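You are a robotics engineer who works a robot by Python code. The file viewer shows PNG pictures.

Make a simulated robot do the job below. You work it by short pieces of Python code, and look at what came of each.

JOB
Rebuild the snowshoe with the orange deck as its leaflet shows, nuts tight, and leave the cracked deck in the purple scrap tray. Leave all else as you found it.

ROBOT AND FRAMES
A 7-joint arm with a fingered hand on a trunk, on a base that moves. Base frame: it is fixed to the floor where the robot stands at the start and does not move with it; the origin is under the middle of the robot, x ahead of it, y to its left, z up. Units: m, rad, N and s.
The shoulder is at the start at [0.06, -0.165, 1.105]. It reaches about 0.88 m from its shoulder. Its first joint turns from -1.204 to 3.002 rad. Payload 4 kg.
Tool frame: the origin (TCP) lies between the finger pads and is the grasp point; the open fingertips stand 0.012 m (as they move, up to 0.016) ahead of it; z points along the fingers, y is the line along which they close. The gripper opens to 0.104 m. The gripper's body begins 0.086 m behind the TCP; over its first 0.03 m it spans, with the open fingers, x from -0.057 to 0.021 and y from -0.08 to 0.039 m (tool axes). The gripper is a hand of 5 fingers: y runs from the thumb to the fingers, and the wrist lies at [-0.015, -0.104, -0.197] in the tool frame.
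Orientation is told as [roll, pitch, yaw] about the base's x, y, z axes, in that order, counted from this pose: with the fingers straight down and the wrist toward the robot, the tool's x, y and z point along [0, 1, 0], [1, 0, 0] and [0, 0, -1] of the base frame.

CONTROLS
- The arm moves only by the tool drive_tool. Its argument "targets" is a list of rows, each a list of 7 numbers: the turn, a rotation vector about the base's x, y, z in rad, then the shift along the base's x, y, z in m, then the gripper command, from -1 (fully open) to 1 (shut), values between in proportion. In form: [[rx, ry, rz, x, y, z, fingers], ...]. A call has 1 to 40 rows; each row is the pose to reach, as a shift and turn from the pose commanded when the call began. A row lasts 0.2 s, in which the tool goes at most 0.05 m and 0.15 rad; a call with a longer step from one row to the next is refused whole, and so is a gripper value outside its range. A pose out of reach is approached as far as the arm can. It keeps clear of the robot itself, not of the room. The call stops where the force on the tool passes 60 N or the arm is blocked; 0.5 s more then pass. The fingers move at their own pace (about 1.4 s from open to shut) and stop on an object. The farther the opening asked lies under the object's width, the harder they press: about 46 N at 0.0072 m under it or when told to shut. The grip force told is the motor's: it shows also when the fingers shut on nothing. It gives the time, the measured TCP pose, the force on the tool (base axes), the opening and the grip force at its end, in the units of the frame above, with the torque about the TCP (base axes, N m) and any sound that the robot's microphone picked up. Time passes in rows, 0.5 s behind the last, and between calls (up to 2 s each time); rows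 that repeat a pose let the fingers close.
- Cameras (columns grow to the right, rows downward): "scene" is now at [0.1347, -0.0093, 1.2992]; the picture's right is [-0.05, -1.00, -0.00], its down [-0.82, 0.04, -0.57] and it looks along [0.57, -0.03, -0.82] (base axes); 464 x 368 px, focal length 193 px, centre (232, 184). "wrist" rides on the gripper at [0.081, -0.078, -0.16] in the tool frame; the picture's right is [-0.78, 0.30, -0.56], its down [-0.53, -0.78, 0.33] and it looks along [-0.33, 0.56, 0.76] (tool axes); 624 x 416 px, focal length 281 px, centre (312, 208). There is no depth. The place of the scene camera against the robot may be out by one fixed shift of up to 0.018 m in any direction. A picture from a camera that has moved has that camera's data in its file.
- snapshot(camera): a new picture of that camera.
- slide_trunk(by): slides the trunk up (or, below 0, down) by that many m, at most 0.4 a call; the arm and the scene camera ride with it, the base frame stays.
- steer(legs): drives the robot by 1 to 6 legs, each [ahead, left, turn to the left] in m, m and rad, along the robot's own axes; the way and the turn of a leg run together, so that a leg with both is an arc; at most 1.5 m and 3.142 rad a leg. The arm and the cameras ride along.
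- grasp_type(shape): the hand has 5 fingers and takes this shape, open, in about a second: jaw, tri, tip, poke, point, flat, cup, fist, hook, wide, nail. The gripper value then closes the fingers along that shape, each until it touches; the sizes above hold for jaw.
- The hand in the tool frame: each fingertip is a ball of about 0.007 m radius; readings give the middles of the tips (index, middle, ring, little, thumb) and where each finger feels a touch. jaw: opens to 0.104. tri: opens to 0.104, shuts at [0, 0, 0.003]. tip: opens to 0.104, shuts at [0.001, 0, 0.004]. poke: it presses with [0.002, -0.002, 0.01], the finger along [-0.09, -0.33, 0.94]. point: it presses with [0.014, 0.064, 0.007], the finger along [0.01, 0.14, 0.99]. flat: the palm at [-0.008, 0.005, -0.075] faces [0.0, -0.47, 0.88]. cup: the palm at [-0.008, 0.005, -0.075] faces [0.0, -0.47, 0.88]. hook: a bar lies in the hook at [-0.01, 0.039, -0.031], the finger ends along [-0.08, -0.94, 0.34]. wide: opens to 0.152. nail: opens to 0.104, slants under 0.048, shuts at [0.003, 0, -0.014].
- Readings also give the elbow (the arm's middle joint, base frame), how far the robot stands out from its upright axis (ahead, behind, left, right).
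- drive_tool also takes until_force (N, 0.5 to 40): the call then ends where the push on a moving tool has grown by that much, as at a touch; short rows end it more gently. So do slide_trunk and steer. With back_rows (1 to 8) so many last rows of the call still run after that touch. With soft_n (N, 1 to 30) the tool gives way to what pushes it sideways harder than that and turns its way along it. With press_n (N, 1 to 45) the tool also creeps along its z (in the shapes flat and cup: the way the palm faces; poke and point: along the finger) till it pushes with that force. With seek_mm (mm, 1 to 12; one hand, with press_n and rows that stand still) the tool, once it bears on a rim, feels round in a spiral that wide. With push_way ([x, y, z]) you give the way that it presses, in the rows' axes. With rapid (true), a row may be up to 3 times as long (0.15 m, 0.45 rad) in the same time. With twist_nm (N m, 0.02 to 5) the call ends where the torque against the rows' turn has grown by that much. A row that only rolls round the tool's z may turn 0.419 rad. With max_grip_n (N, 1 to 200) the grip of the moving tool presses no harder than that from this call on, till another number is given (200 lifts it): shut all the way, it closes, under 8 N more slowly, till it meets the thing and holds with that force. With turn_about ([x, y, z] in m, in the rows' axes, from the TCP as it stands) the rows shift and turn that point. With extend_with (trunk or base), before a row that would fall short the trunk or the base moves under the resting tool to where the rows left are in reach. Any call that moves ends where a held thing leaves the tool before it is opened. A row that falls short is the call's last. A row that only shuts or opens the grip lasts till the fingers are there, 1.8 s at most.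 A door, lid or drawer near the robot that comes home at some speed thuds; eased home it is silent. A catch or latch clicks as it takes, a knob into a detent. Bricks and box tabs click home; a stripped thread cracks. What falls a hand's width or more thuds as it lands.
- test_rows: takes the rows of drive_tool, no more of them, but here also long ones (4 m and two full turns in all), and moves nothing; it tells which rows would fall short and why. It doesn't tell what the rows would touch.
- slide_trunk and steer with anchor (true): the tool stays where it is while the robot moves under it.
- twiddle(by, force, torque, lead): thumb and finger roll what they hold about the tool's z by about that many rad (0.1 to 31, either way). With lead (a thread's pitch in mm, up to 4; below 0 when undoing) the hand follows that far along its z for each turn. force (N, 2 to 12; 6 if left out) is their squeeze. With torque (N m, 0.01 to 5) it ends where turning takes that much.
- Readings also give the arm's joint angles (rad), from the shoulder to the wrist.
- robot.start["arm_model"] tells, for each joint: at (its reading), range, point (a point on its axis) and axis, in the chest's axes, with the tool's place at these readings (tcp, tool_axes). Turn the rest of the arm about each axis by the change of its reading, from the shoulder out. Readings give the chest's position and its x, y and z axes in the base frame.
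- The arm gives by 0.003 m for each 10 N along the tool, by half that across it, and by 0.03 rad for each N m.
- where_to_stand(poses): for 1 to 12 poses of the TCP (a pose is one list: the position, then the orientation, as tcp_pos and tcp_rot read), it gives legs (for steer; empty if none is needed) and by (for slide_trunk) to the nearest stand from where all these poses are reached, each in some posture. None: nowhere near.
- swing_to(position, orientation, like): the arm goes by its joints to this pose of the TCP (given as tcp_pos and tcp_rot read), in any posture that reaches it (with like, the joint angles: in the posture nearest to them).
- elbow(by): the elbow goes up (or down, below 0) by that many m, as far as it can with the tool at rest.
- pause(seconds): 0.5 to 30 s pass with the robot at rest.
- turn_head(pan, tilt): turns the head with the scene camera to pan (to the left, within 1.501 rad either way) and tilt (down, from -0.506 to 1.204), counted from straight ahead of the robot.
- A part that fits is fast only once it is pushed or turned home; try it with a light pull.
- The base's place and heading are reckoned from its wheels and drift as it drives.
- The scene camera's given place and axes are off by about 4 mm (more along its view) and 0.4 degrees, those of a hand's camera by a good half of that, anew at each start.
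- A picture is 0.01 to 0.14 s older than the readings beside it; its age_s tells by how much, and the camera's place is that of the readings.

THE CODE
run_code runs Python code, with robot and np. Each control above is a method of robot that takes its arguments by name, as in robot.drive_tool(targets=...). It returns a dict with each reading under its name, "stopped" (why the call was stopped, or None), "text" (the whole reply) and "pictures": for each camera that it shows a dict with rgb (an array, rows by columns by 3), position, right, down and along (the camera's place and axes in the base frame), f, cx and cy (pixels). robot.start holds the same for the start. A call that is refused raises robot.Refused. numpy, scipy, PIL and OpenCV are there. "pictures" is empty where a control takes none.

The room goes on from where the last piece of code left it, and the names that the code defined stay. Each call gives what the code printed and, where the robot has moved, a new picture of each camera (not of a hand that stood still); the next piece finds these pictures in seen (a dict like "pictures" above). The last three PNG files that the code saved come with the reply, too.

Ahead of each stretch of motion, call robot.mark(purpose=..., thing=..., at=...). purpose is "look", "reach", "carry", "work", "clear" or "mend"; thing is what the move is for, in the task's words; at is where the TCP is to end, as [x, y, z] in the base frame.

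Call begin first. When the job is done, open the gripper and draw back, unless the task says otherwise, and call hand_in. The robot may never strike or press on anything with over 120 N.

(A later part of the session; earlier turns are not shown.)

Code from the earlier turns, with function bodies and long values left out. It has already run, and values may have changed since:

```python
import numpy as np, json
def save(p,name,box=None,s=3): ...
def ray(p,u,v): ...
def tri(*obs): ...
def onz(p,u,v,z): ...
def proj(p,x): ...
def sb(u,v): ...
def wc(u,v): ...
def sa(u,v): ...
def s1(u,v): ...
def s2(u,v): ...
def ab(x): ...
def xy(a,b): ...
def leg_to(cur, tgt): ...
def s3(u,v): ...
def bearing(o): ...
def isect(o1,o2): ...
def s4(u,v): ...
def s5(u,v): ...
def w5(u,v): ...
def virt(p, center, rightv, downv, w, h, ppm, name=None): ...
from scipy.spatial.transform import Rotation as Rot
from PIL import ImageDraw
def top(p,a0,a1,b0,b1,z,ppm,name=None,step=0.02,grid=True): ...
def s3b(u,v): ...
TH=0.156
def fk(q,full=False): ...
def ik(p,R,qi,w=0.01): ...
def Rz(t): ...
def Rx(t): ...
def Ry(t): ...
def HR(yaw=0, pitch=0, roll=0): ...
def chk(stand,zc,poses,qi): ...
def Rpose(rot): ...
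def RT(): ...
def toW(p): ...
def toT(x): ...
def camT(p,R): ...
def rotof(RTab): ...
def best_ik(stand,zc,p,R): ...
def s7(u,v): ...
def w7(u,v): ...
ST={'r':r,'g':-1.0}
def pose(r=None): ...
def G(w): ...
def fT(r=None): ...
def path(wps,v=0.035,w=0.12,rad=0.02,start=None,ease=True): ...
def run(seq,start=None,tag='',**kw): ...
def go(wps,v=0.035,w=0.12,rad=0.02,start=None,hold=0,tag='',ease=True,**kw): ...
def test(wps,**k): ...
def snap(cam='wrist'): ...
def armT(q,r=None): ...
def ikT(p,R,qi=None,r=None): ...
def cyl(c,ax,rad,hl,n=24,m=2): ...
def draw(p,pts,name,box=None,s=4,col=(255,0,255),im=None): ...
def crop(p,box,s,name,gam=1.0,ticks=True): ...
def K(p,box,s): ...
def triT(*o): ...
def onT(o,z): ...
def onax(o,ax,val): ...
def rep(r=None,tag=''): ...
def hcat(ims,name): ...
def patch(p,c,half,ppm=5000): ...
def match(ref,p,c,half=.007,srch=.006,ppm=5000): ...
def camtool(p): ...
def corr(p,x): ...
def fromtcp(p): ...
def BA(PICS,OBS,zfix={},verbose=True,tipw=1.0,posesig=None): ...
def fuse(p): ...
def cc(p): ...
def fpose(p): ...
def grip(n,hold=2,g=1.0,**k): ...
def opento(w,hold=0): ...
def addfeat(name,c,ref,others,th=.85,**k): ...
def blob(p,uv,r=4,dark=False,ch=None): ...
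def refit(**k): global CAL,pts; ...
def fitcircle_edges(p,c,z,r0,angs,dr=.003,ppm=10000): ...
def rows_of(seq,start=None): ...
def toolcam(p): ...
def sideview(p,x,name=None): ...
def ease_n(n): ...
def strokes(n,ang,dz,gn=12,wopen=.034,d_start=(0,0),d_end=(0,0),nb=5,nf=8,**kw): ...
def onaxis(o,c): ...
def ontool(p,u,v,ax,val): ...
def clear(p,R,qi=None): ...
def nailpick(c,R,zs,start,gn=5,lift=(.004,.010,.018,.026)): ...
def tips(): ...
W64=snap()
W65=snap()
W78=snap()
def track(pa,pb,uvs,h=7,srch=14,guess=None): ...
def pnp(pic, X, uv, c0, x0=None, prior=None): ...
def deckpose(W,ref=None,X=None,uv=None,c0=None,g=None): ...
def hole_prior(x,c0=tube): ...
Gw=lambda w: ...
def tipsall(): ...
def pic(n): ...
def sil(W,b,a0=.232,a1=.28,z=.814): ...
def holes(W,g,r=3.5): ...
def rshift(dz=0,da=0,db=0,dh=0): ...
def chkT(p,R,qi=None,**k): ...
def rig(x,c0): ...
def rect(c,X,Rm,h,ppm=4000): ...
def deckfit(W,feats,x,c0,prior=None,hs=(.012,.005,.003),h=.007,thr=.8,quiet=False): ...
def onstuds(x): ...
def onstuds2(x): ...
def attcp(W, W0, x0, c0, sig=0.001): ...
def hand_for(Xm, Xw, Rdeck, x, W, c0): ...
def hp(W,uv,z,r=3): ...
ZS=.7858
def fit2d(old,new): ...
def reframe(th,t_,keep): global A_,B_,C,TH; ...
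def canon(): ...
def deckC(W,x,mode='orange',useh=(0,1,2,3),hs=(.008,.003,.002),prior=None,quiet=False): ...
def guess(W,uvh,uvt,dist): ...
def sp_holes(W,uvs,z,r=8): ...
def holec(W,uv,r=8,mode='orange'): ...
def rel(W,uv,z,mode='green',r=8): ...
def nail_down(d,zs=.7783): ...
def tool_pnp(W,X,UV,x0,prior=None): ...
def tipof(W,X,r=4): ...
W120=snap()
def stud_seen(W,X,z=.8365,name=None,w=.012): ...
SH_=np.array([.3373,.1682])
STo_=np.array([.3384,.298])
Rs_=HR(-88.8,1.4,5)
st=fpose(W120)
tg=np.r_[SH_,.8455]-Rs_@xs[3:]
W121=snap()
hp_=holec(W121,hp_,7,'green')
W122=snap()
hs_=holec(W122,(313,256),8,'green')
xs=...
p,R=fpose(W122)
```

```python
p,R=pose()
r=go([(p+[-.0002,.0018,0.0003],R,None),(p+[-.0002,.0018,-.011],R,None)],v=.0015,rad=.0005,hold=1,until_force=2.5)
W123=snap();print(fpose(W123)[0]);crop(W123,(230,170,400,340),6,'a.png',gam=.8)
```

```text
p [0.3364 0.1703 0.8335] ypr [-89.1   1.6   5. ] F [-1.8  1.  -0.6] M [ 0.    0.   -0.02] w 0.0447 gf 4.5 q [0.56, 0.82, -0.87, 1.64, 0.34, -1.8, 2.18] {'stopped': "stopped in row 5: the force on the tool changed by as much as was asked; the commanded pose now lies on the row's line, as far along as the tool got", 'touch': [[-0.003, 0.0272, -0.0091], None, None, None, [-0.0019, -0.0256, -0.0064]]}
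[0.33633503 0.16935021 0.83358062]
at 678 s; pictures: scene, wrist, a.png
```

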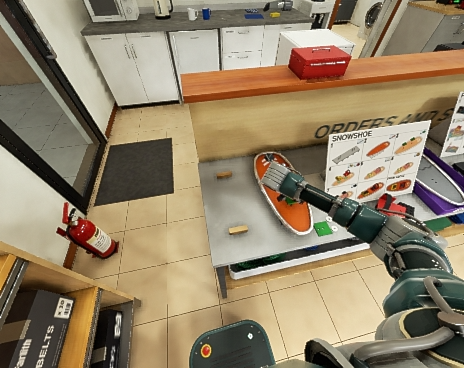

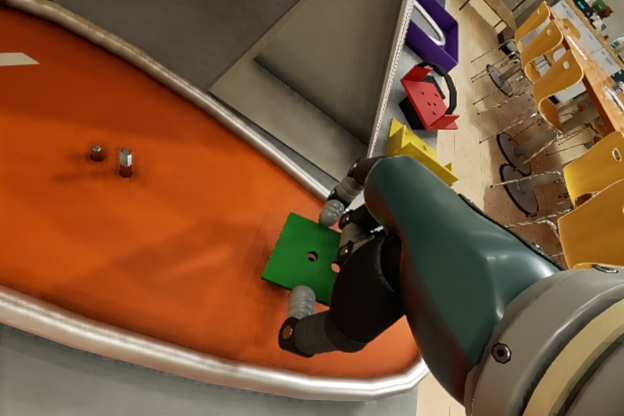

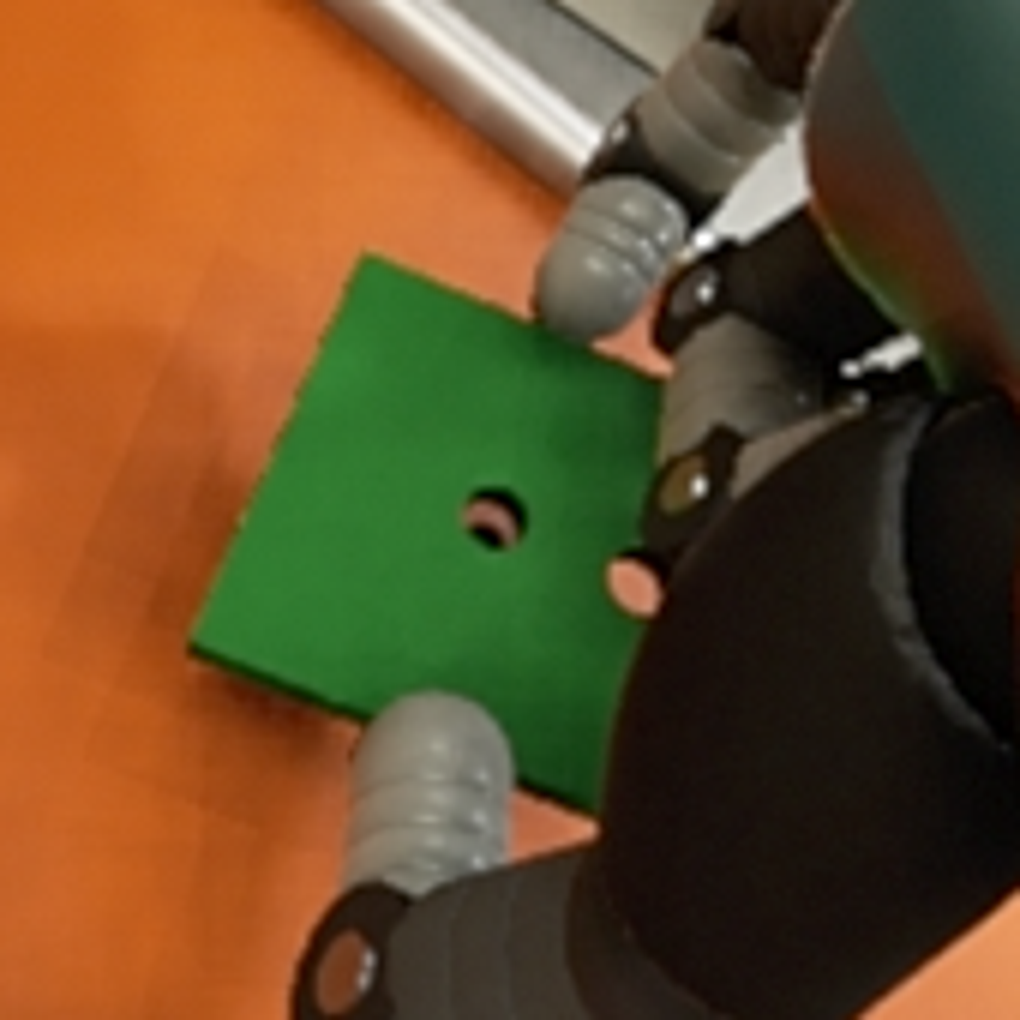

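```python
xs2=tool_pnp(W123,[[0,0,0],[-.018,0,0],[.0263,.026,0],[.0263,-.026,0]],[(312.4,256.4),(336.2,267),(290.7,212.2),(261.8,277.2)],xs,prior=lambda x:[(x[5]+.0068)/.0005])
p,R=fpose(W123);Rsp=R@Rot.from_rotvec(xs2[:3]).as_matrix();ht=p+R@xs2[3:];hb=ht+Rsp@[0,0,.0035];print('hole top',ht.round(4),'bottom',hb.round(4),'normal',Rsp[:,2].round(3))
im=top(cc(W123),.325,.349,.156,.180,.8365,25000,None,step=.002);d=ImageDraw.Draw(im)
c=cc(W123)
for X,col in [(ht,(255,255,0)),(hb,(0,255,255))]:
    P_=[onT((c,*proj(c,toW(X+Rsp@np.array([np.cos(t),np.sin(t),0])*.00365))),.8365) for t in np.linspace(0,2*np.pi,30)]
    d.line([((q[0]-.325)*25000,(.18-q[1])*25000) for q in P_],fill=col)
im2=crop(W123,(300,244,324,268),25,None,gam=.55)
hcat([im,im2,stud_seen(W123,STo_)],'t.png')
```

```text
in tool: rot [  1.2 -19.4   0.4] pos [-0.0006  0.0012 -0.0067] res 0.44
hole top [0.3374 0.1682 0.8403] bottom [0.3374 0.1673 0.8369] normal [ 0.01  -0.251 -0.968]
at 678 s; pictures: t.png
```

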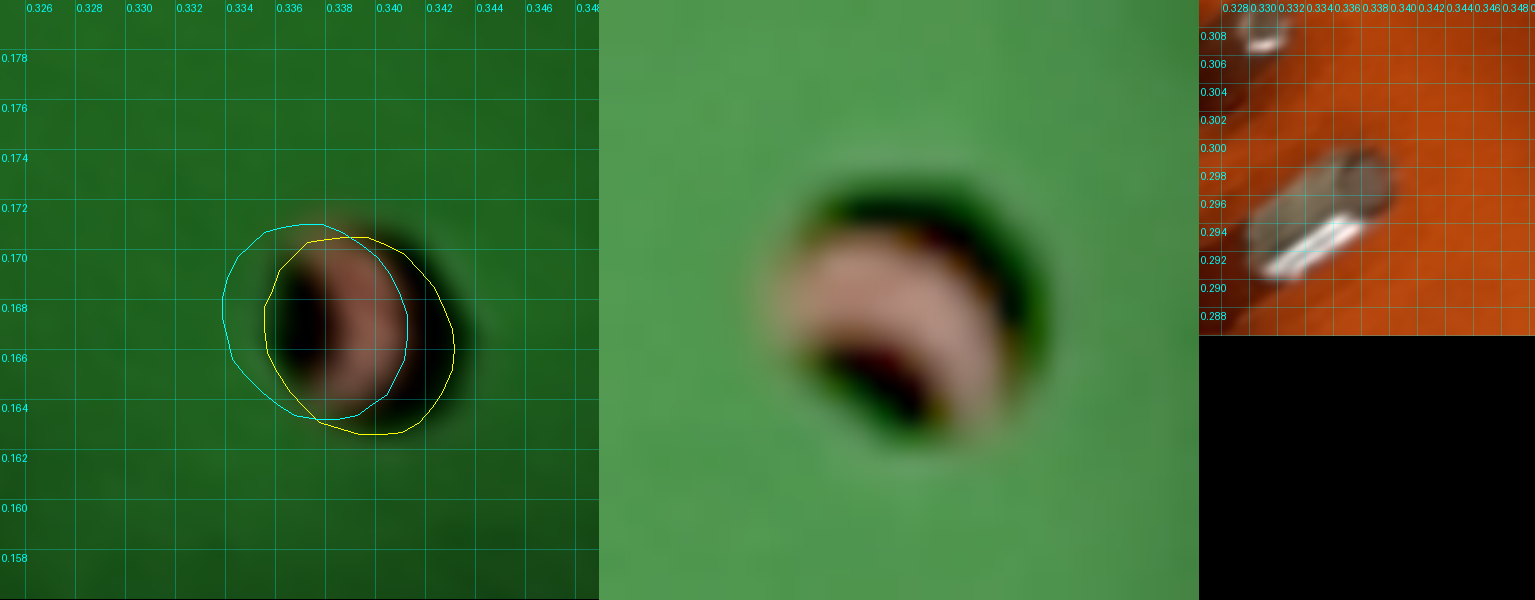

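```python
p,R=pose();R2=HR(-90.3,1.4,8)
r=go([(p+[-.001,0,0],R,None),(p+[-.001,.0003,-.008],R2,None)],v=.001,w=.012,rad=.0005,hold=1,until_force=3.5)
W124=snap();print(fpose(W124)[0]);crop(W124,(230,170,400,340),6,'a.png',gam=.8)
```

```text
p [0.3356 0.1692 0.8274] ypr [-89.9   1.4   7.7] F [0.9 0.5 0.8] M [0.   0.01 0.01] w 0.046 gf 5.0 q [0.52, 0.82, -0.87, 1.65, 0.31, -1.77, 2.23] {'touch': [[-0.0024, 0.0273, -0.0072], None, None, None, [-0.0017, -0.0253, -0.0066]]}
[0.33466758 0.16916571 0.82723562]
at 682 s; pictures: scene, wrist, a.png
```

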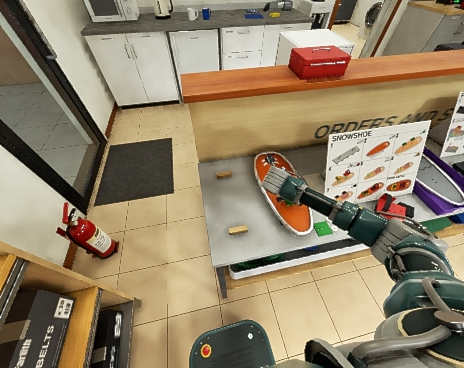

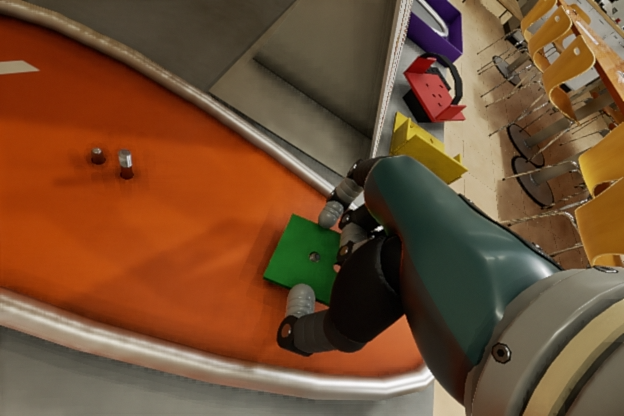

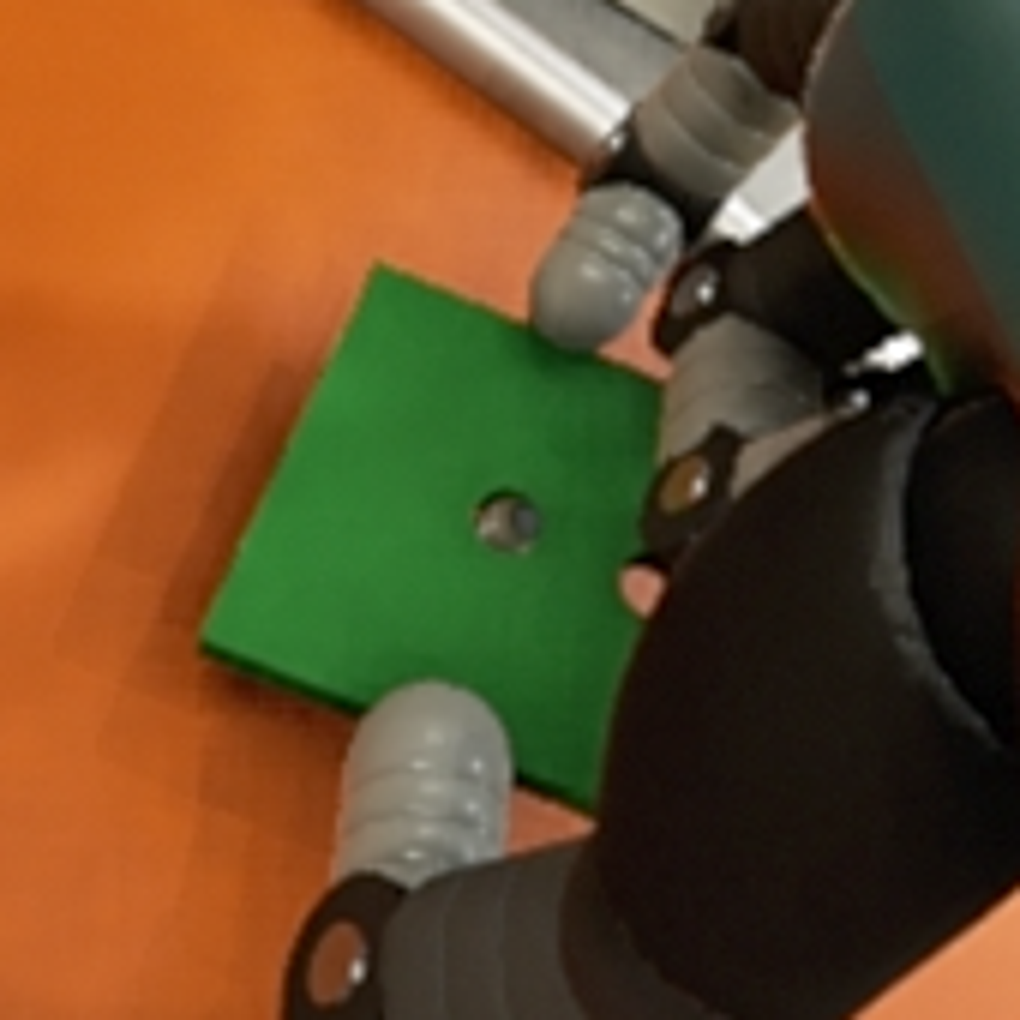

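```python
p,R=pose()
r=go([(p+[.0006,-.0006,-.004],R,None),(p+[.0006,-.0008,-.013],R,None),(p+[.0006,-.0008,-.022],HR(-90.2,1.4,5),None)],v=.0022,w=.015,rad=.001,hold=1,until_force=3.5)
W125=snap();print(fpose(W125)[0]);hcat([crop(W,(230,170,400,340),4.5,None,gam=.8) for W in (W64,W125)],'a.png')
```

```text
p [0.3339 0.17   0.8246] ypr [-89.8   1.4   7.7] F [-3.6  0.8  0.3] M [ 0.02 -0.03 -0.03] w 0.0386 gf 5.2 q [0.52, 0.82, -0.87, 1.64, 0.3, -1.76, 2.23] {'stopped': "stopped in row 5: the force on the tool changed by as much as was asked; the commanded pose now lies on the row's line, as far along as the tool got", 'touch': [None, None, None, None, [-0.0026, -0.0242, -0.007]]}
[0.33424959 0.16939722 0.82394146]
at 684 s; pictures: scene, wrist, a.png
```

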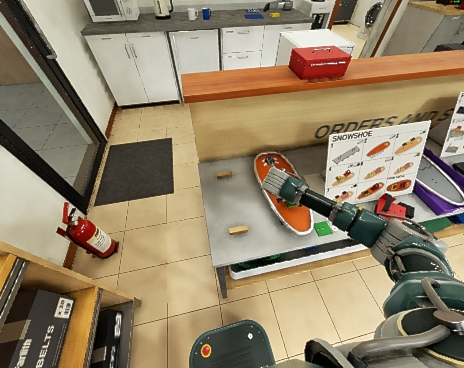

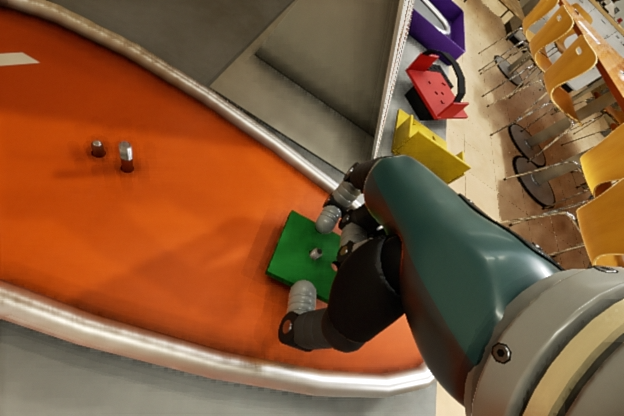

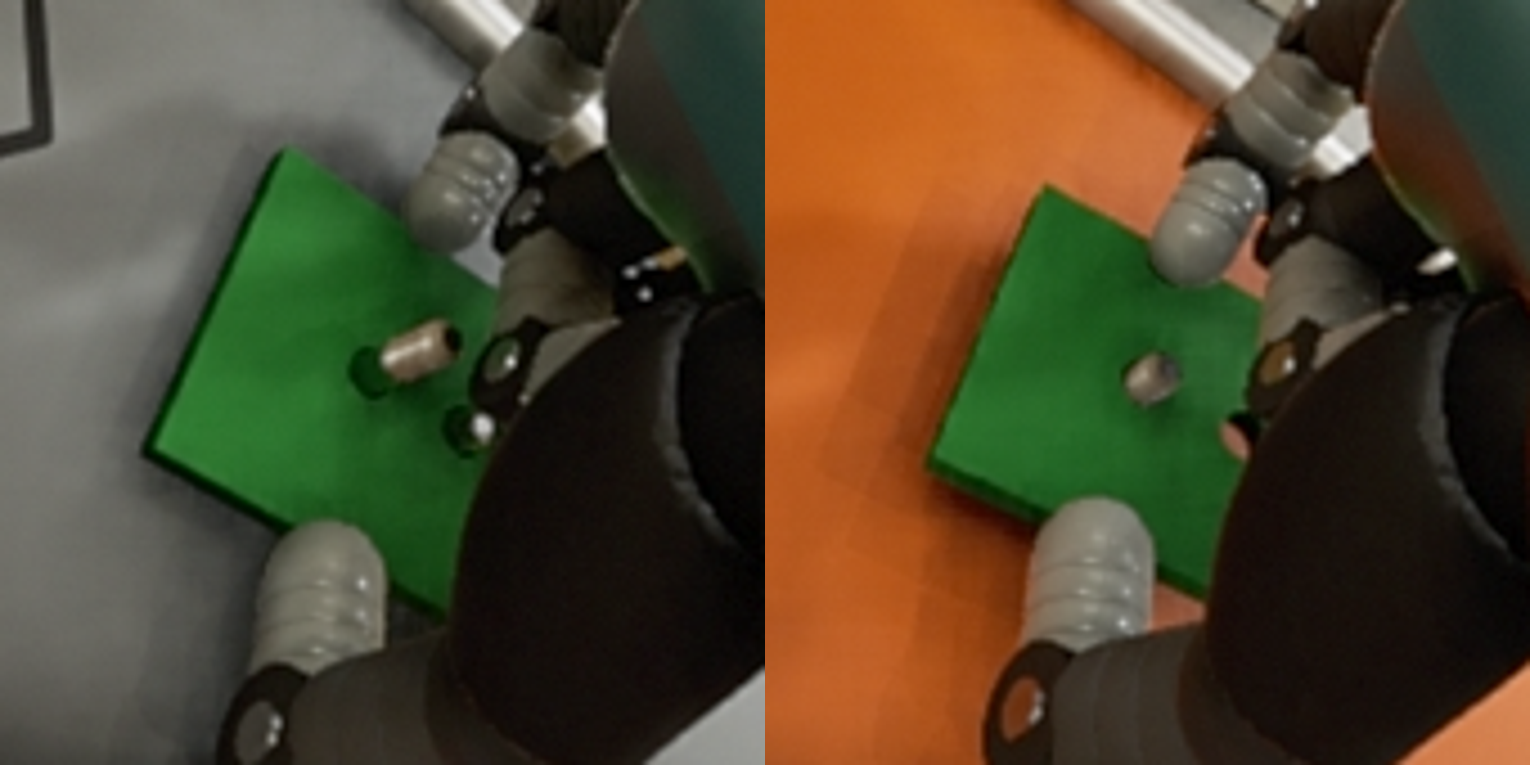

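```python
opento(.0485,3)
W126=snap();print(fpose(W126)[0]);hcat([crop(W,(230,170,400,340),4.5,None,gam=.8) for W in (W65,W126)],'a.png')
top(cc(W126),.30,.38,.13,.21,.816,9000,'t.png',step=.005)
```

```text
open p [0.3334 0.17   0.8244] ypr [-90.    1.5   7.8] F [0.7 0.3 0.4] M [-0.01  0.01 -0.02] w 0.049 gf 0.2 q [0.52, 0.82, -0.87, 1.64, 0.3, -1.76, 2.23] {'mean force': [-1.23, -0.3, 0.1]}
[0.33426211 0.16943395 0.82381593]
at 688 s; pictures: scene, wrist, a.png, t.png
```

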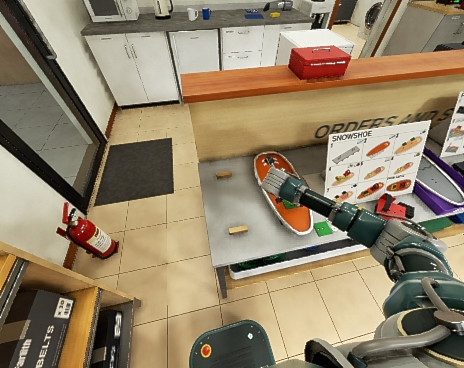

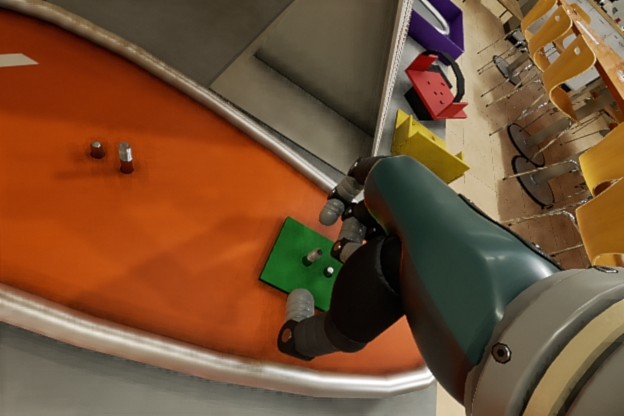

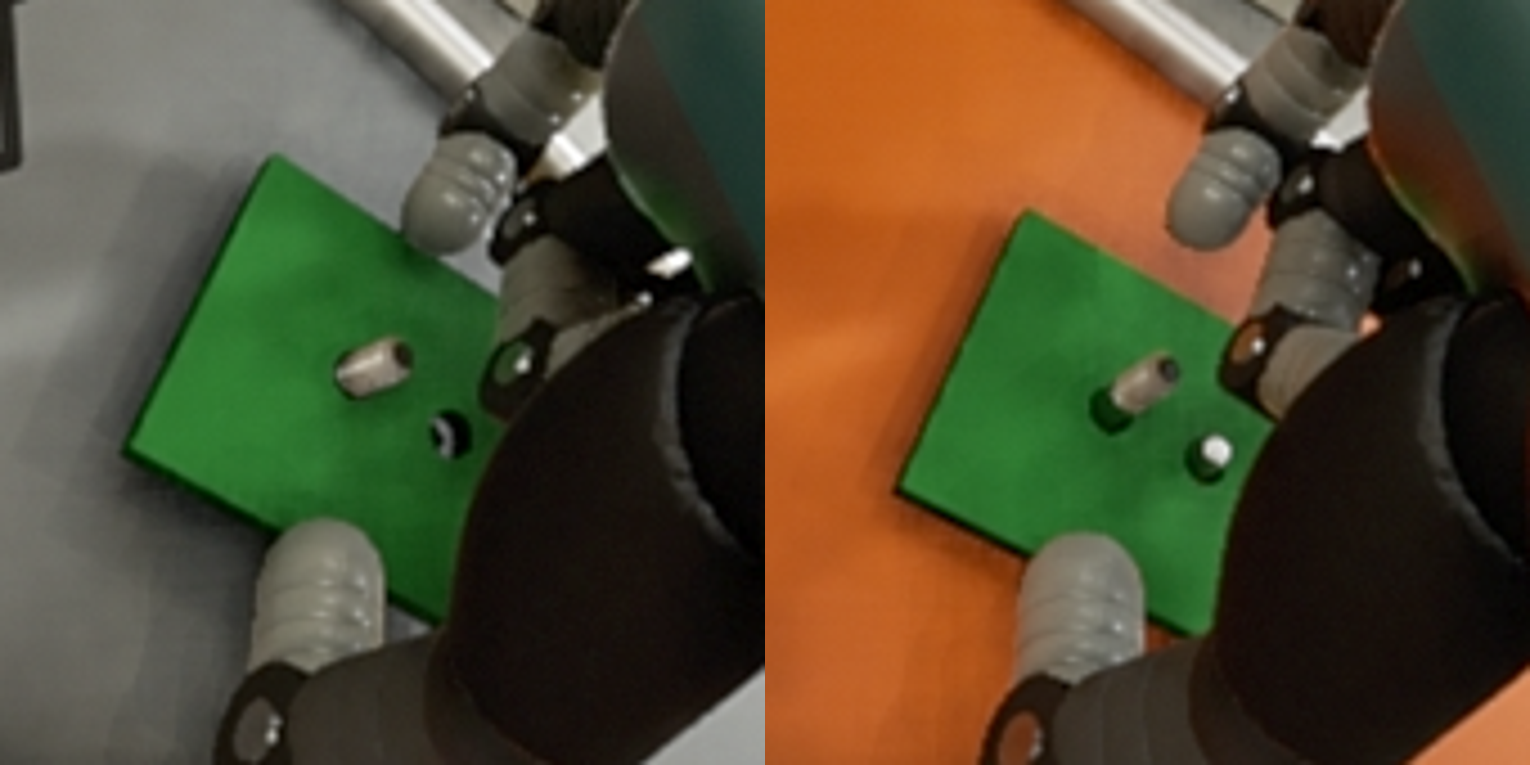

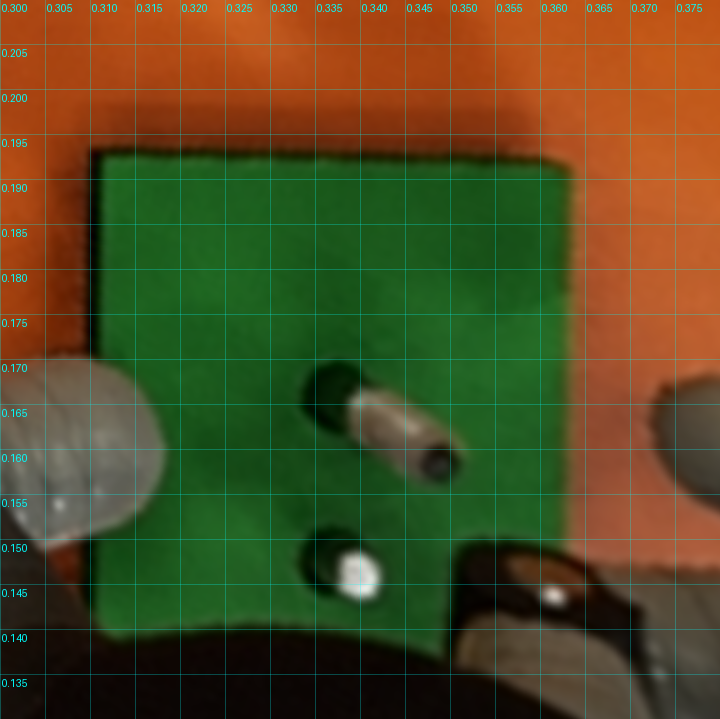

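```python
p,R=pose()
robot.mark(purpose='clear',thing='heel spacer',at=toW([.33,.16,.86]).tolist())
run([(p+[0,0,z],R,ST['g']) for z in (.006,.018,.03)])
robot.mark(purpose='reach',thing='toe spacer',at=toW([.426,.044,.778]).tolist())
r=go([([.31,.14,.862],HR(-70,1.4,5),None),([.228,.03,.85],HR(1,1.4,2),None)],v=.035,w=.13,rad=.015)
cur=ST['r']['robot x, y, heading'];print(toT([*cur[:2],0]),cur[2]-TH)
leg=leg_to(cur,[*xy(.2,-.325),TH+np.pi/2+.005]);print(leg)
r=robot.steer(legs=[leg]);ST['r']=r;rep();print(r['robot x, y, heading'])
W127=snap();S127=snap('scene');crop(W127,(0,0,624,416),2,'a.png',gam=.8)
```

```text
p [0.3389 0.169  0.8551] ypr [-90.    1.4   7.7] F [-0.5 -0.3 -0.5] M [ 0.01 -0.03  0.02] w 0.049 gf 0.0 q [0.54, 0.85, -0.83, 1.71, 0.33, -1.82, 2.2] {}
 p [0.226  0.0314 0.8485] ypr [0.7 1.5 2.6] F [ 0.4 -1.5 -0.3] M [-0.   -0.01  0.03] w 0.049 gf 0.0 q [0.28, 1.35, -1.11, 2.28, 0.08, -0.9, 1.46] {}
[ 0.0015488  -0.34066026  0.        ] 1.5956567284928642
[0.012695917253486453, -0.19866615190572498, -0.01986040169796799]
 p [0.4316 0.039  0.8487] ypr [-0.9  1.5  2.6] F [-0.7 -0.5 -0.6] M [-0.02  0.03  0.01] w 0.049 gf 0.0 q [0.29, 1.35, -1.11, 2.28, 0.08, -0.89, 1.46] {}
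[0.6484, -0.64, 1.714]
at 694 s; pictures: scene, wrist, a.png
```

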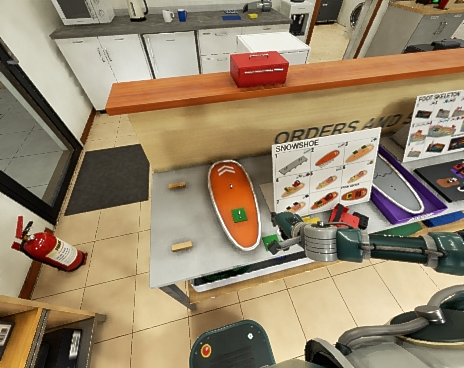

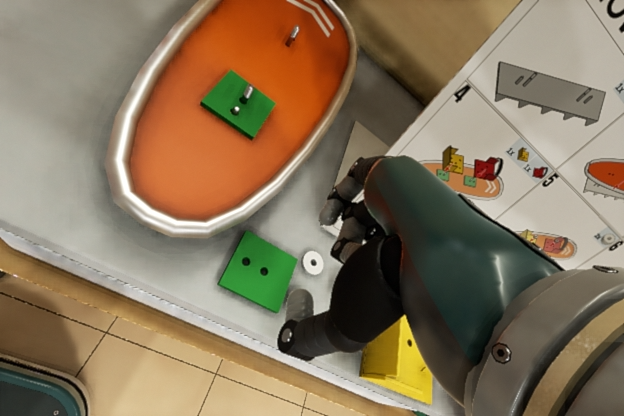

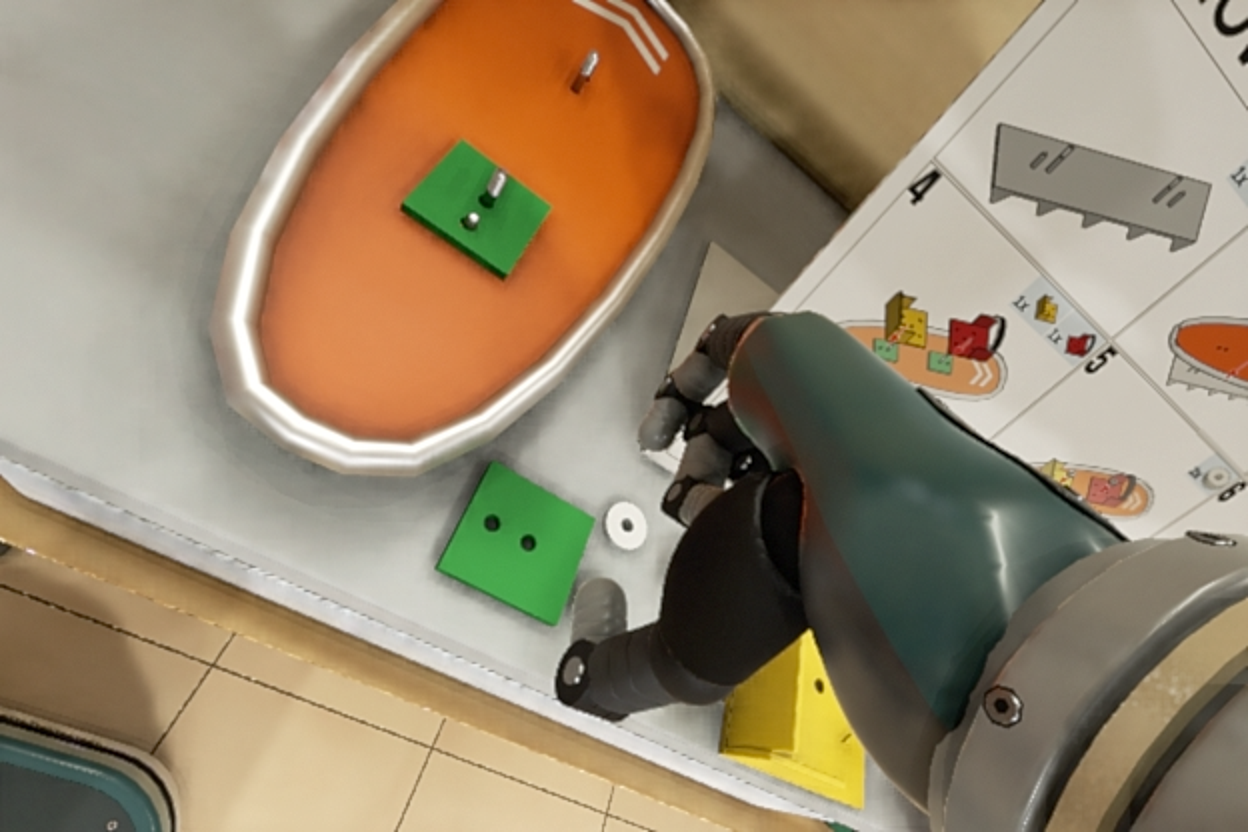

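```python
pts78=[((252.5,264),ZS),((271,273.5),ZS),((320,265.5),.7875),((360,123.5),.786),((252,234),ZS),((224.5,285),ZS)]
g=[(246,261.5),(264,271),(313.5,262.5),(355.5,121),(246.5,231),(219,283)]
t=track(W78,W127,[w for w,_ in pts78],h=6,srch=3,guess=g);print(t.round(2))
old=[onT((cc(W78),*w),z) for w,z in pts78];new=[onT((cc(W127),*w[:2]),z) for w,(_,z) in zip(t,pts78)]
th,t_=fit2d(old,new)
reframe(th,t_,[W127,S127]);rep()
W=W127;hcat([stud_seen(W78,SH_),stud_seen(W127,SH_),stud_seen(W78,STo_),stud_seen(W127,STo_)],'t.png')
print(rel(W127,(246,261.5),ZS,r=7),rel(W127,(264,271),ZS,r=7))
```

```text
[[245.75 261.     0.99]
 [264.   270.5    0.99]
 [313.5  262.5    0.99]
 [354.   120.5    0.98]
 [245.25 231.     0.96]
 [217.5  282.25   0.99]]
turn -0.0016 shift [-0.0028 -0.0019] res [[-0.0, -0.0003], [0.0002, 0.0], [0.0, 0.0002], [0.0002, 0.0006], [-0.0001, -0.0003], [-0.0003, -0.0002]]
 p [0.4344 0.0416 0.8487] ypr [-0.8  1.5  2.6] F [-0.7 -0.5 -0.6] M [-0.02  0.03  0.01] w 0.049 gf 0.0 q [0.29, 1.35, -1.11, 2.28, 0.08, -0.89, 1.46] {}
(array([0.4101, 0.0444, 0.7858]), array([-0.024 ,  0.0027, -0.0626])) (array([0.428 , 0.0439, 0.7858]), array([-0.0061,  0.0022, -0.0626]))
at 694 s; pictures: t.png
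```

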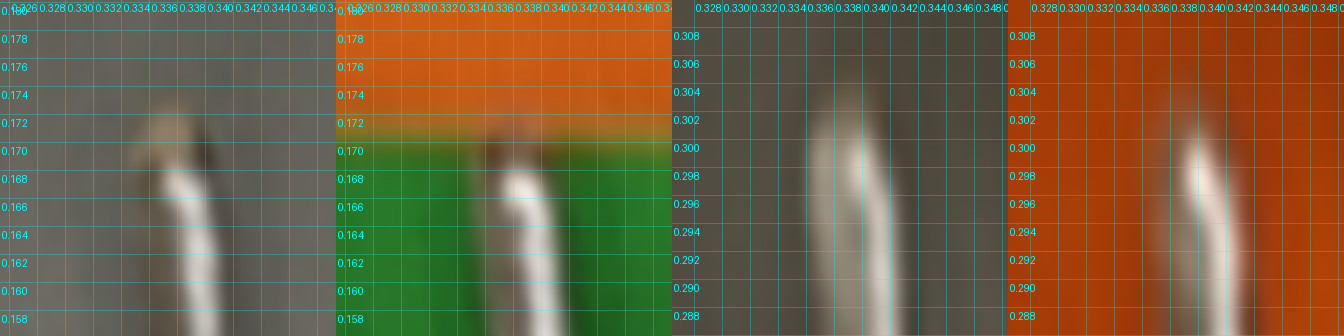

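```python
Rq=HR(-1.3,1.4,2);st=fpose(W127)
r=go([([.4233,.0433,.812],Rq,None),([.4233,.0433,.798],Rq,None)],v=.012,rad=.004,start=st)
p,R=pose();r=go([(p+[0,0,-.0115],R,None)],v=.003,rad=.001,hold=1)
W128=snap();print(fpose(W128)[0],rel(W128,proj(cc(W128),toW([.428,.044,ZS])),ZS),rel(W128,proj(cc(W128),toW([.410,.0444,ZS])),ZS))
crop(W128,(200,150,400,350),4.5,'a.png',gam=.8)
```

```text
p [0.4225 0.0437 0.7989] ypr [-1.2  1.4  2.1] F [-0.3 -0.3 -0.5] M [ 0.03 -0.    0.01] w 0.049 gf 0.0 q [0.24, 1.22, -1.13, 2.16, -0.02, -0.89, 1.48] {}
 p [0.4247 0.0442 0.7868] ypr [-1.2  1.4  2.1] F [-0.   0.5 -0.7] M [0.05 0.01 0.01] w 0.049 gf 0.0 q [0.22, 1.2, -1.14, 2.12, -0.05, -0.87, 1.48] {}
[0.42438504 0.04378475 0.78674387] (array([0.4299, 0.0449, 0.7858]), array([ 0.0055,  0.0011, -0.0009])) (array([0.4116, 0.045 , 0.7858]), array([-0.0128,  0.0012, -0.0009]))
at 697 s; pictures: scene, wrist, a.png
```

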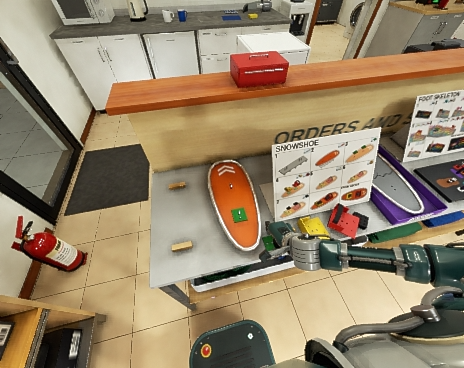

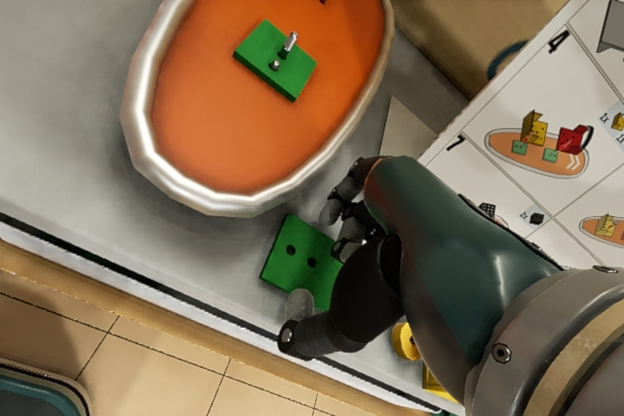

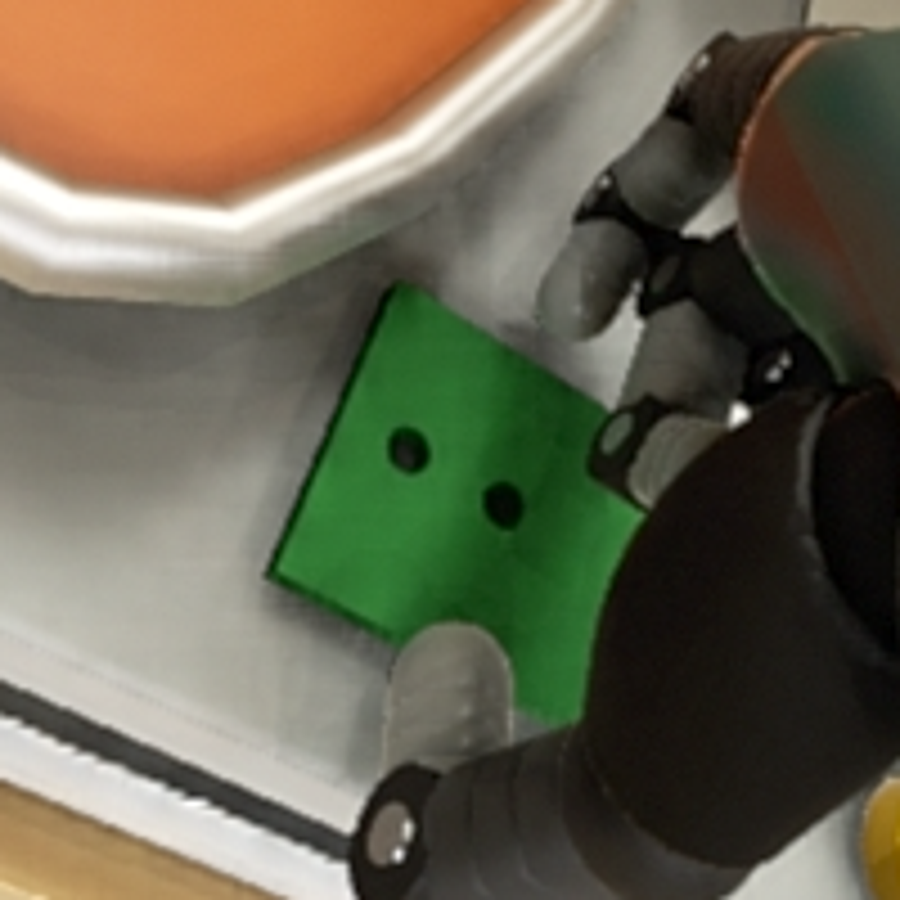

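```python
W129=nail_down([.0008,.0005]);print(fpose(W129)[0],rel(W129,proj(cc(W129),toW([.4295,.045,ZS])),ZS))
crop(W129,(230,150,400,350),5,'a.png',gam=.7)
if fpose(W129)[0][2]<.7775:
    grip(5,hold=3,press_n=3.5);p,R=pose()
    robot.mark(purpose='carry',thing='toe spacer',at=toW([.338,.301,.81]).tolist())
    run([(p+[0,0,z],R,1.) for z in (.003,.008,.016,.027,.04)]);tips()
    W130=snap();hcat([crop(W,(230,150,400,350),4,None,gam=.7) for W in (W129,W130)],'a.png')
```

```text
p [0.4233 0.0455 0.7751] ypr [-1.2  1.4  2.1] F [-0.6 -0.9 -0.7] M [ 0.02 -0.   -0.02] w 0.049 gf 0.0 q [0.21, 1.18, -1.14, 2.09, -0.07, -0.86, 1.49] {'touch': [[0.0009, 0.026, -0.0084], None, None, None, None]}
 p [0.4238 0.0455 0.7748] ypr [-1.2  1.4  2.1] F [0.  0.3 2.1] M [ 0.01 -0.01  0.02] w 0.0486 gf 0.0 q [0.21, 1.17, -1.14, 2.08, -0.07, -0.86, 1.49] {'mean force': [0.32, -0.14, 2.53], 'touch': [[0.0015, 0.0266, -0.0104], None, None, None, [-0.001, -0.0258, -0.0078]]}
[0.42340837 0.04549891 0.77500749] (array([0.4291, 0.0462, 0.7858]), array([0.0057, 0.0007, 0.0108]))
grip p [0.4238 0.0455 0.7744] ypr [-1.2  1.4  2.1] F [-0.6 -1.5  3. ] M [ 0.07  0.02 -0.02] w 0.0456 gf 5.1 q [0.21, 1.17, -1.14, 2.08, -0.07, -0.85, 1.49] {'mean force': [0.3, -0.03, 3.18], 'touch': [[-0.0005, 0.0273, -0.0099], None, None, None, [-0.0001, -0.0251, -0.0095]]}
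 p [0.4226 0.0445 0.8143] ypr [-1.3  1.4  2.1] F [-0.1 -0.3 -0.6] M [-0.02  0.03 -0.01] w 0.0455 gf 4.6 q [0.24, 1.24, -1.11, 2.2, 0.01, -0.92, 1.46] {'touch': [[-0.003, 0.0271, -0.0084], None, None, None, [-0.0003, -0.0244, -0.0089]]}
   index [0.4234 0.0754 0.829 ] thumb [0.4208 0.0142 0.8269] dist 0.0612
at 702 s; pictures: scene, wrist, a.png
```

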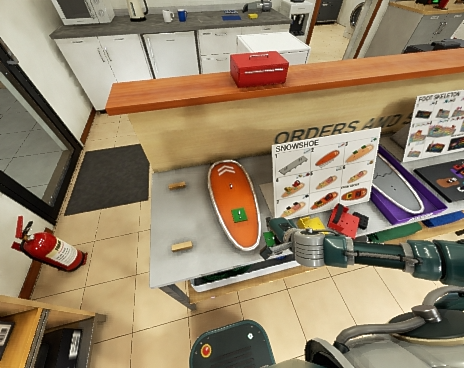

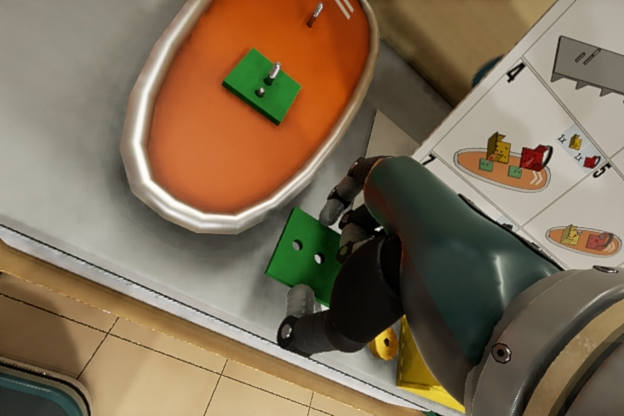

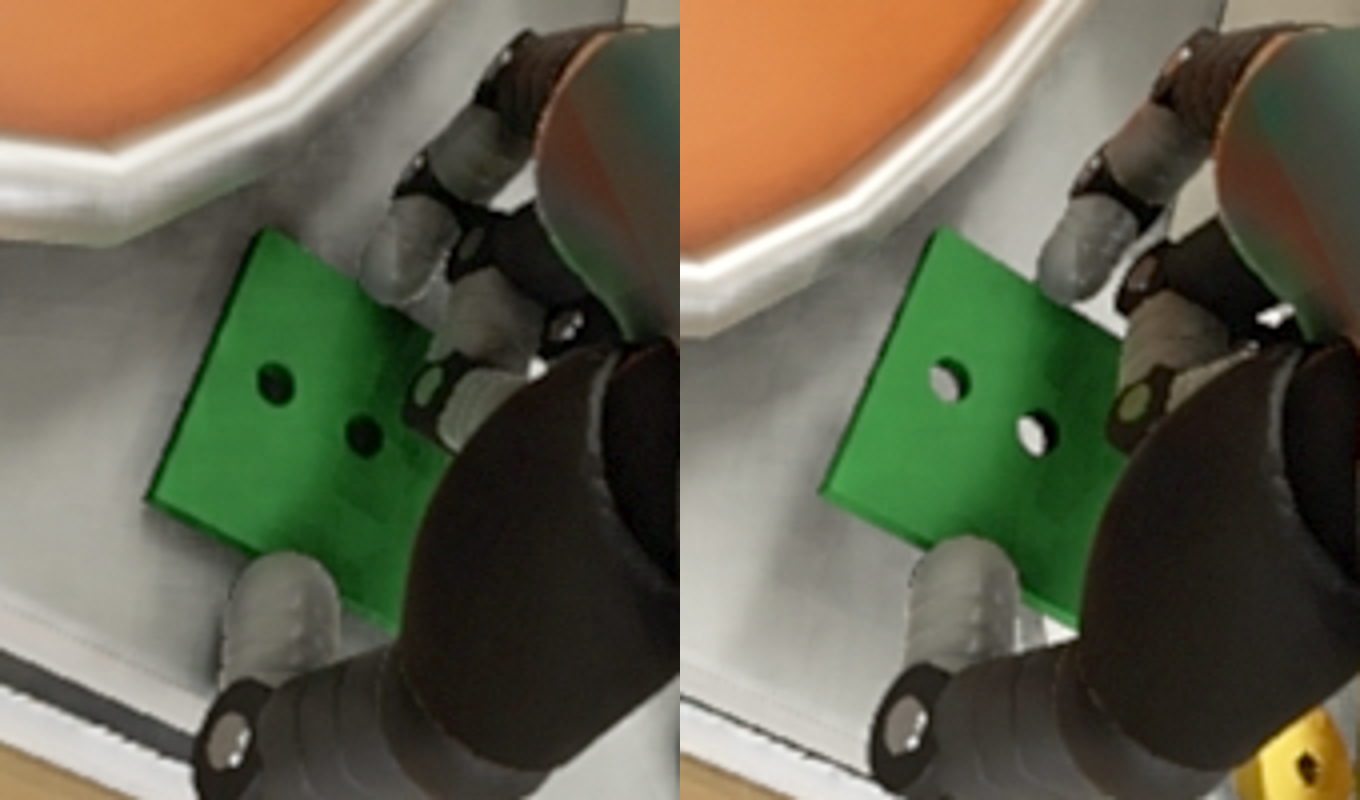

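```python
hs_=holec(W130,(319,258.5),8,'green');hp_=holec(W130,(297.5,245),8,'green');print(hs_,hp_)
SPT=[[0,0,0],[.018,0,0],[.0297,.026,0],[.0297,-.026,0]]
xs=tool_pnp(W130,SPT,[hs_,hp_,(295,206.6),(265,272.5)],[0,0,0,-.005,0,-.009],prior=lambda x:[(x[3]+.0057)/.0003])
Rs_=HR(-90,1.4,4)
wps=[([.42,.06,.85],HR(-8,1.4,2),None),([.37,.17,.856],HR(-62,1.4,3),None),([.338,.25,.85],Rs_,None)]
r=go(wps,v=.03,w=.11,rad=.02,hold=1)
W131=snap();print(fpose(W131)[0]);crop(W131,(0,60,420,400),3,'a.png',gam=.8)
hcat([stud_seen(W131,STo_),stud_seen(W131,STo_+[0,.018],.8215),stud_seen(W131,STo_,.8128)],'t.png')
```

```text
[319.96474692 258.53918658] [297.33855613 245.3909163 ]
in tool: rot [ -2.8 -10.4   1.4] pos [-0.0057  0.0032 -0.0072] res 0.53
 p [0.3378 0.2498 0.8495] ypr [-89.8   1.1   3.7] F [0.1 0.9 0. ] M [ 0.01 -0.02  0.04] w 0.0454 gf 4.6 q [0.79, 0.28, -0.98, 1.31, 0.21, -2.01, 2.22] {'touch': [[-0.0027, 0.0275, -0.0075], None, None, None, [-0.0018, -0.0251, -0.0073]]}
[0.33724108 0.24907494 0.84966112]
at 706 s; pictures: scene, wrist, a.png, t.png
```

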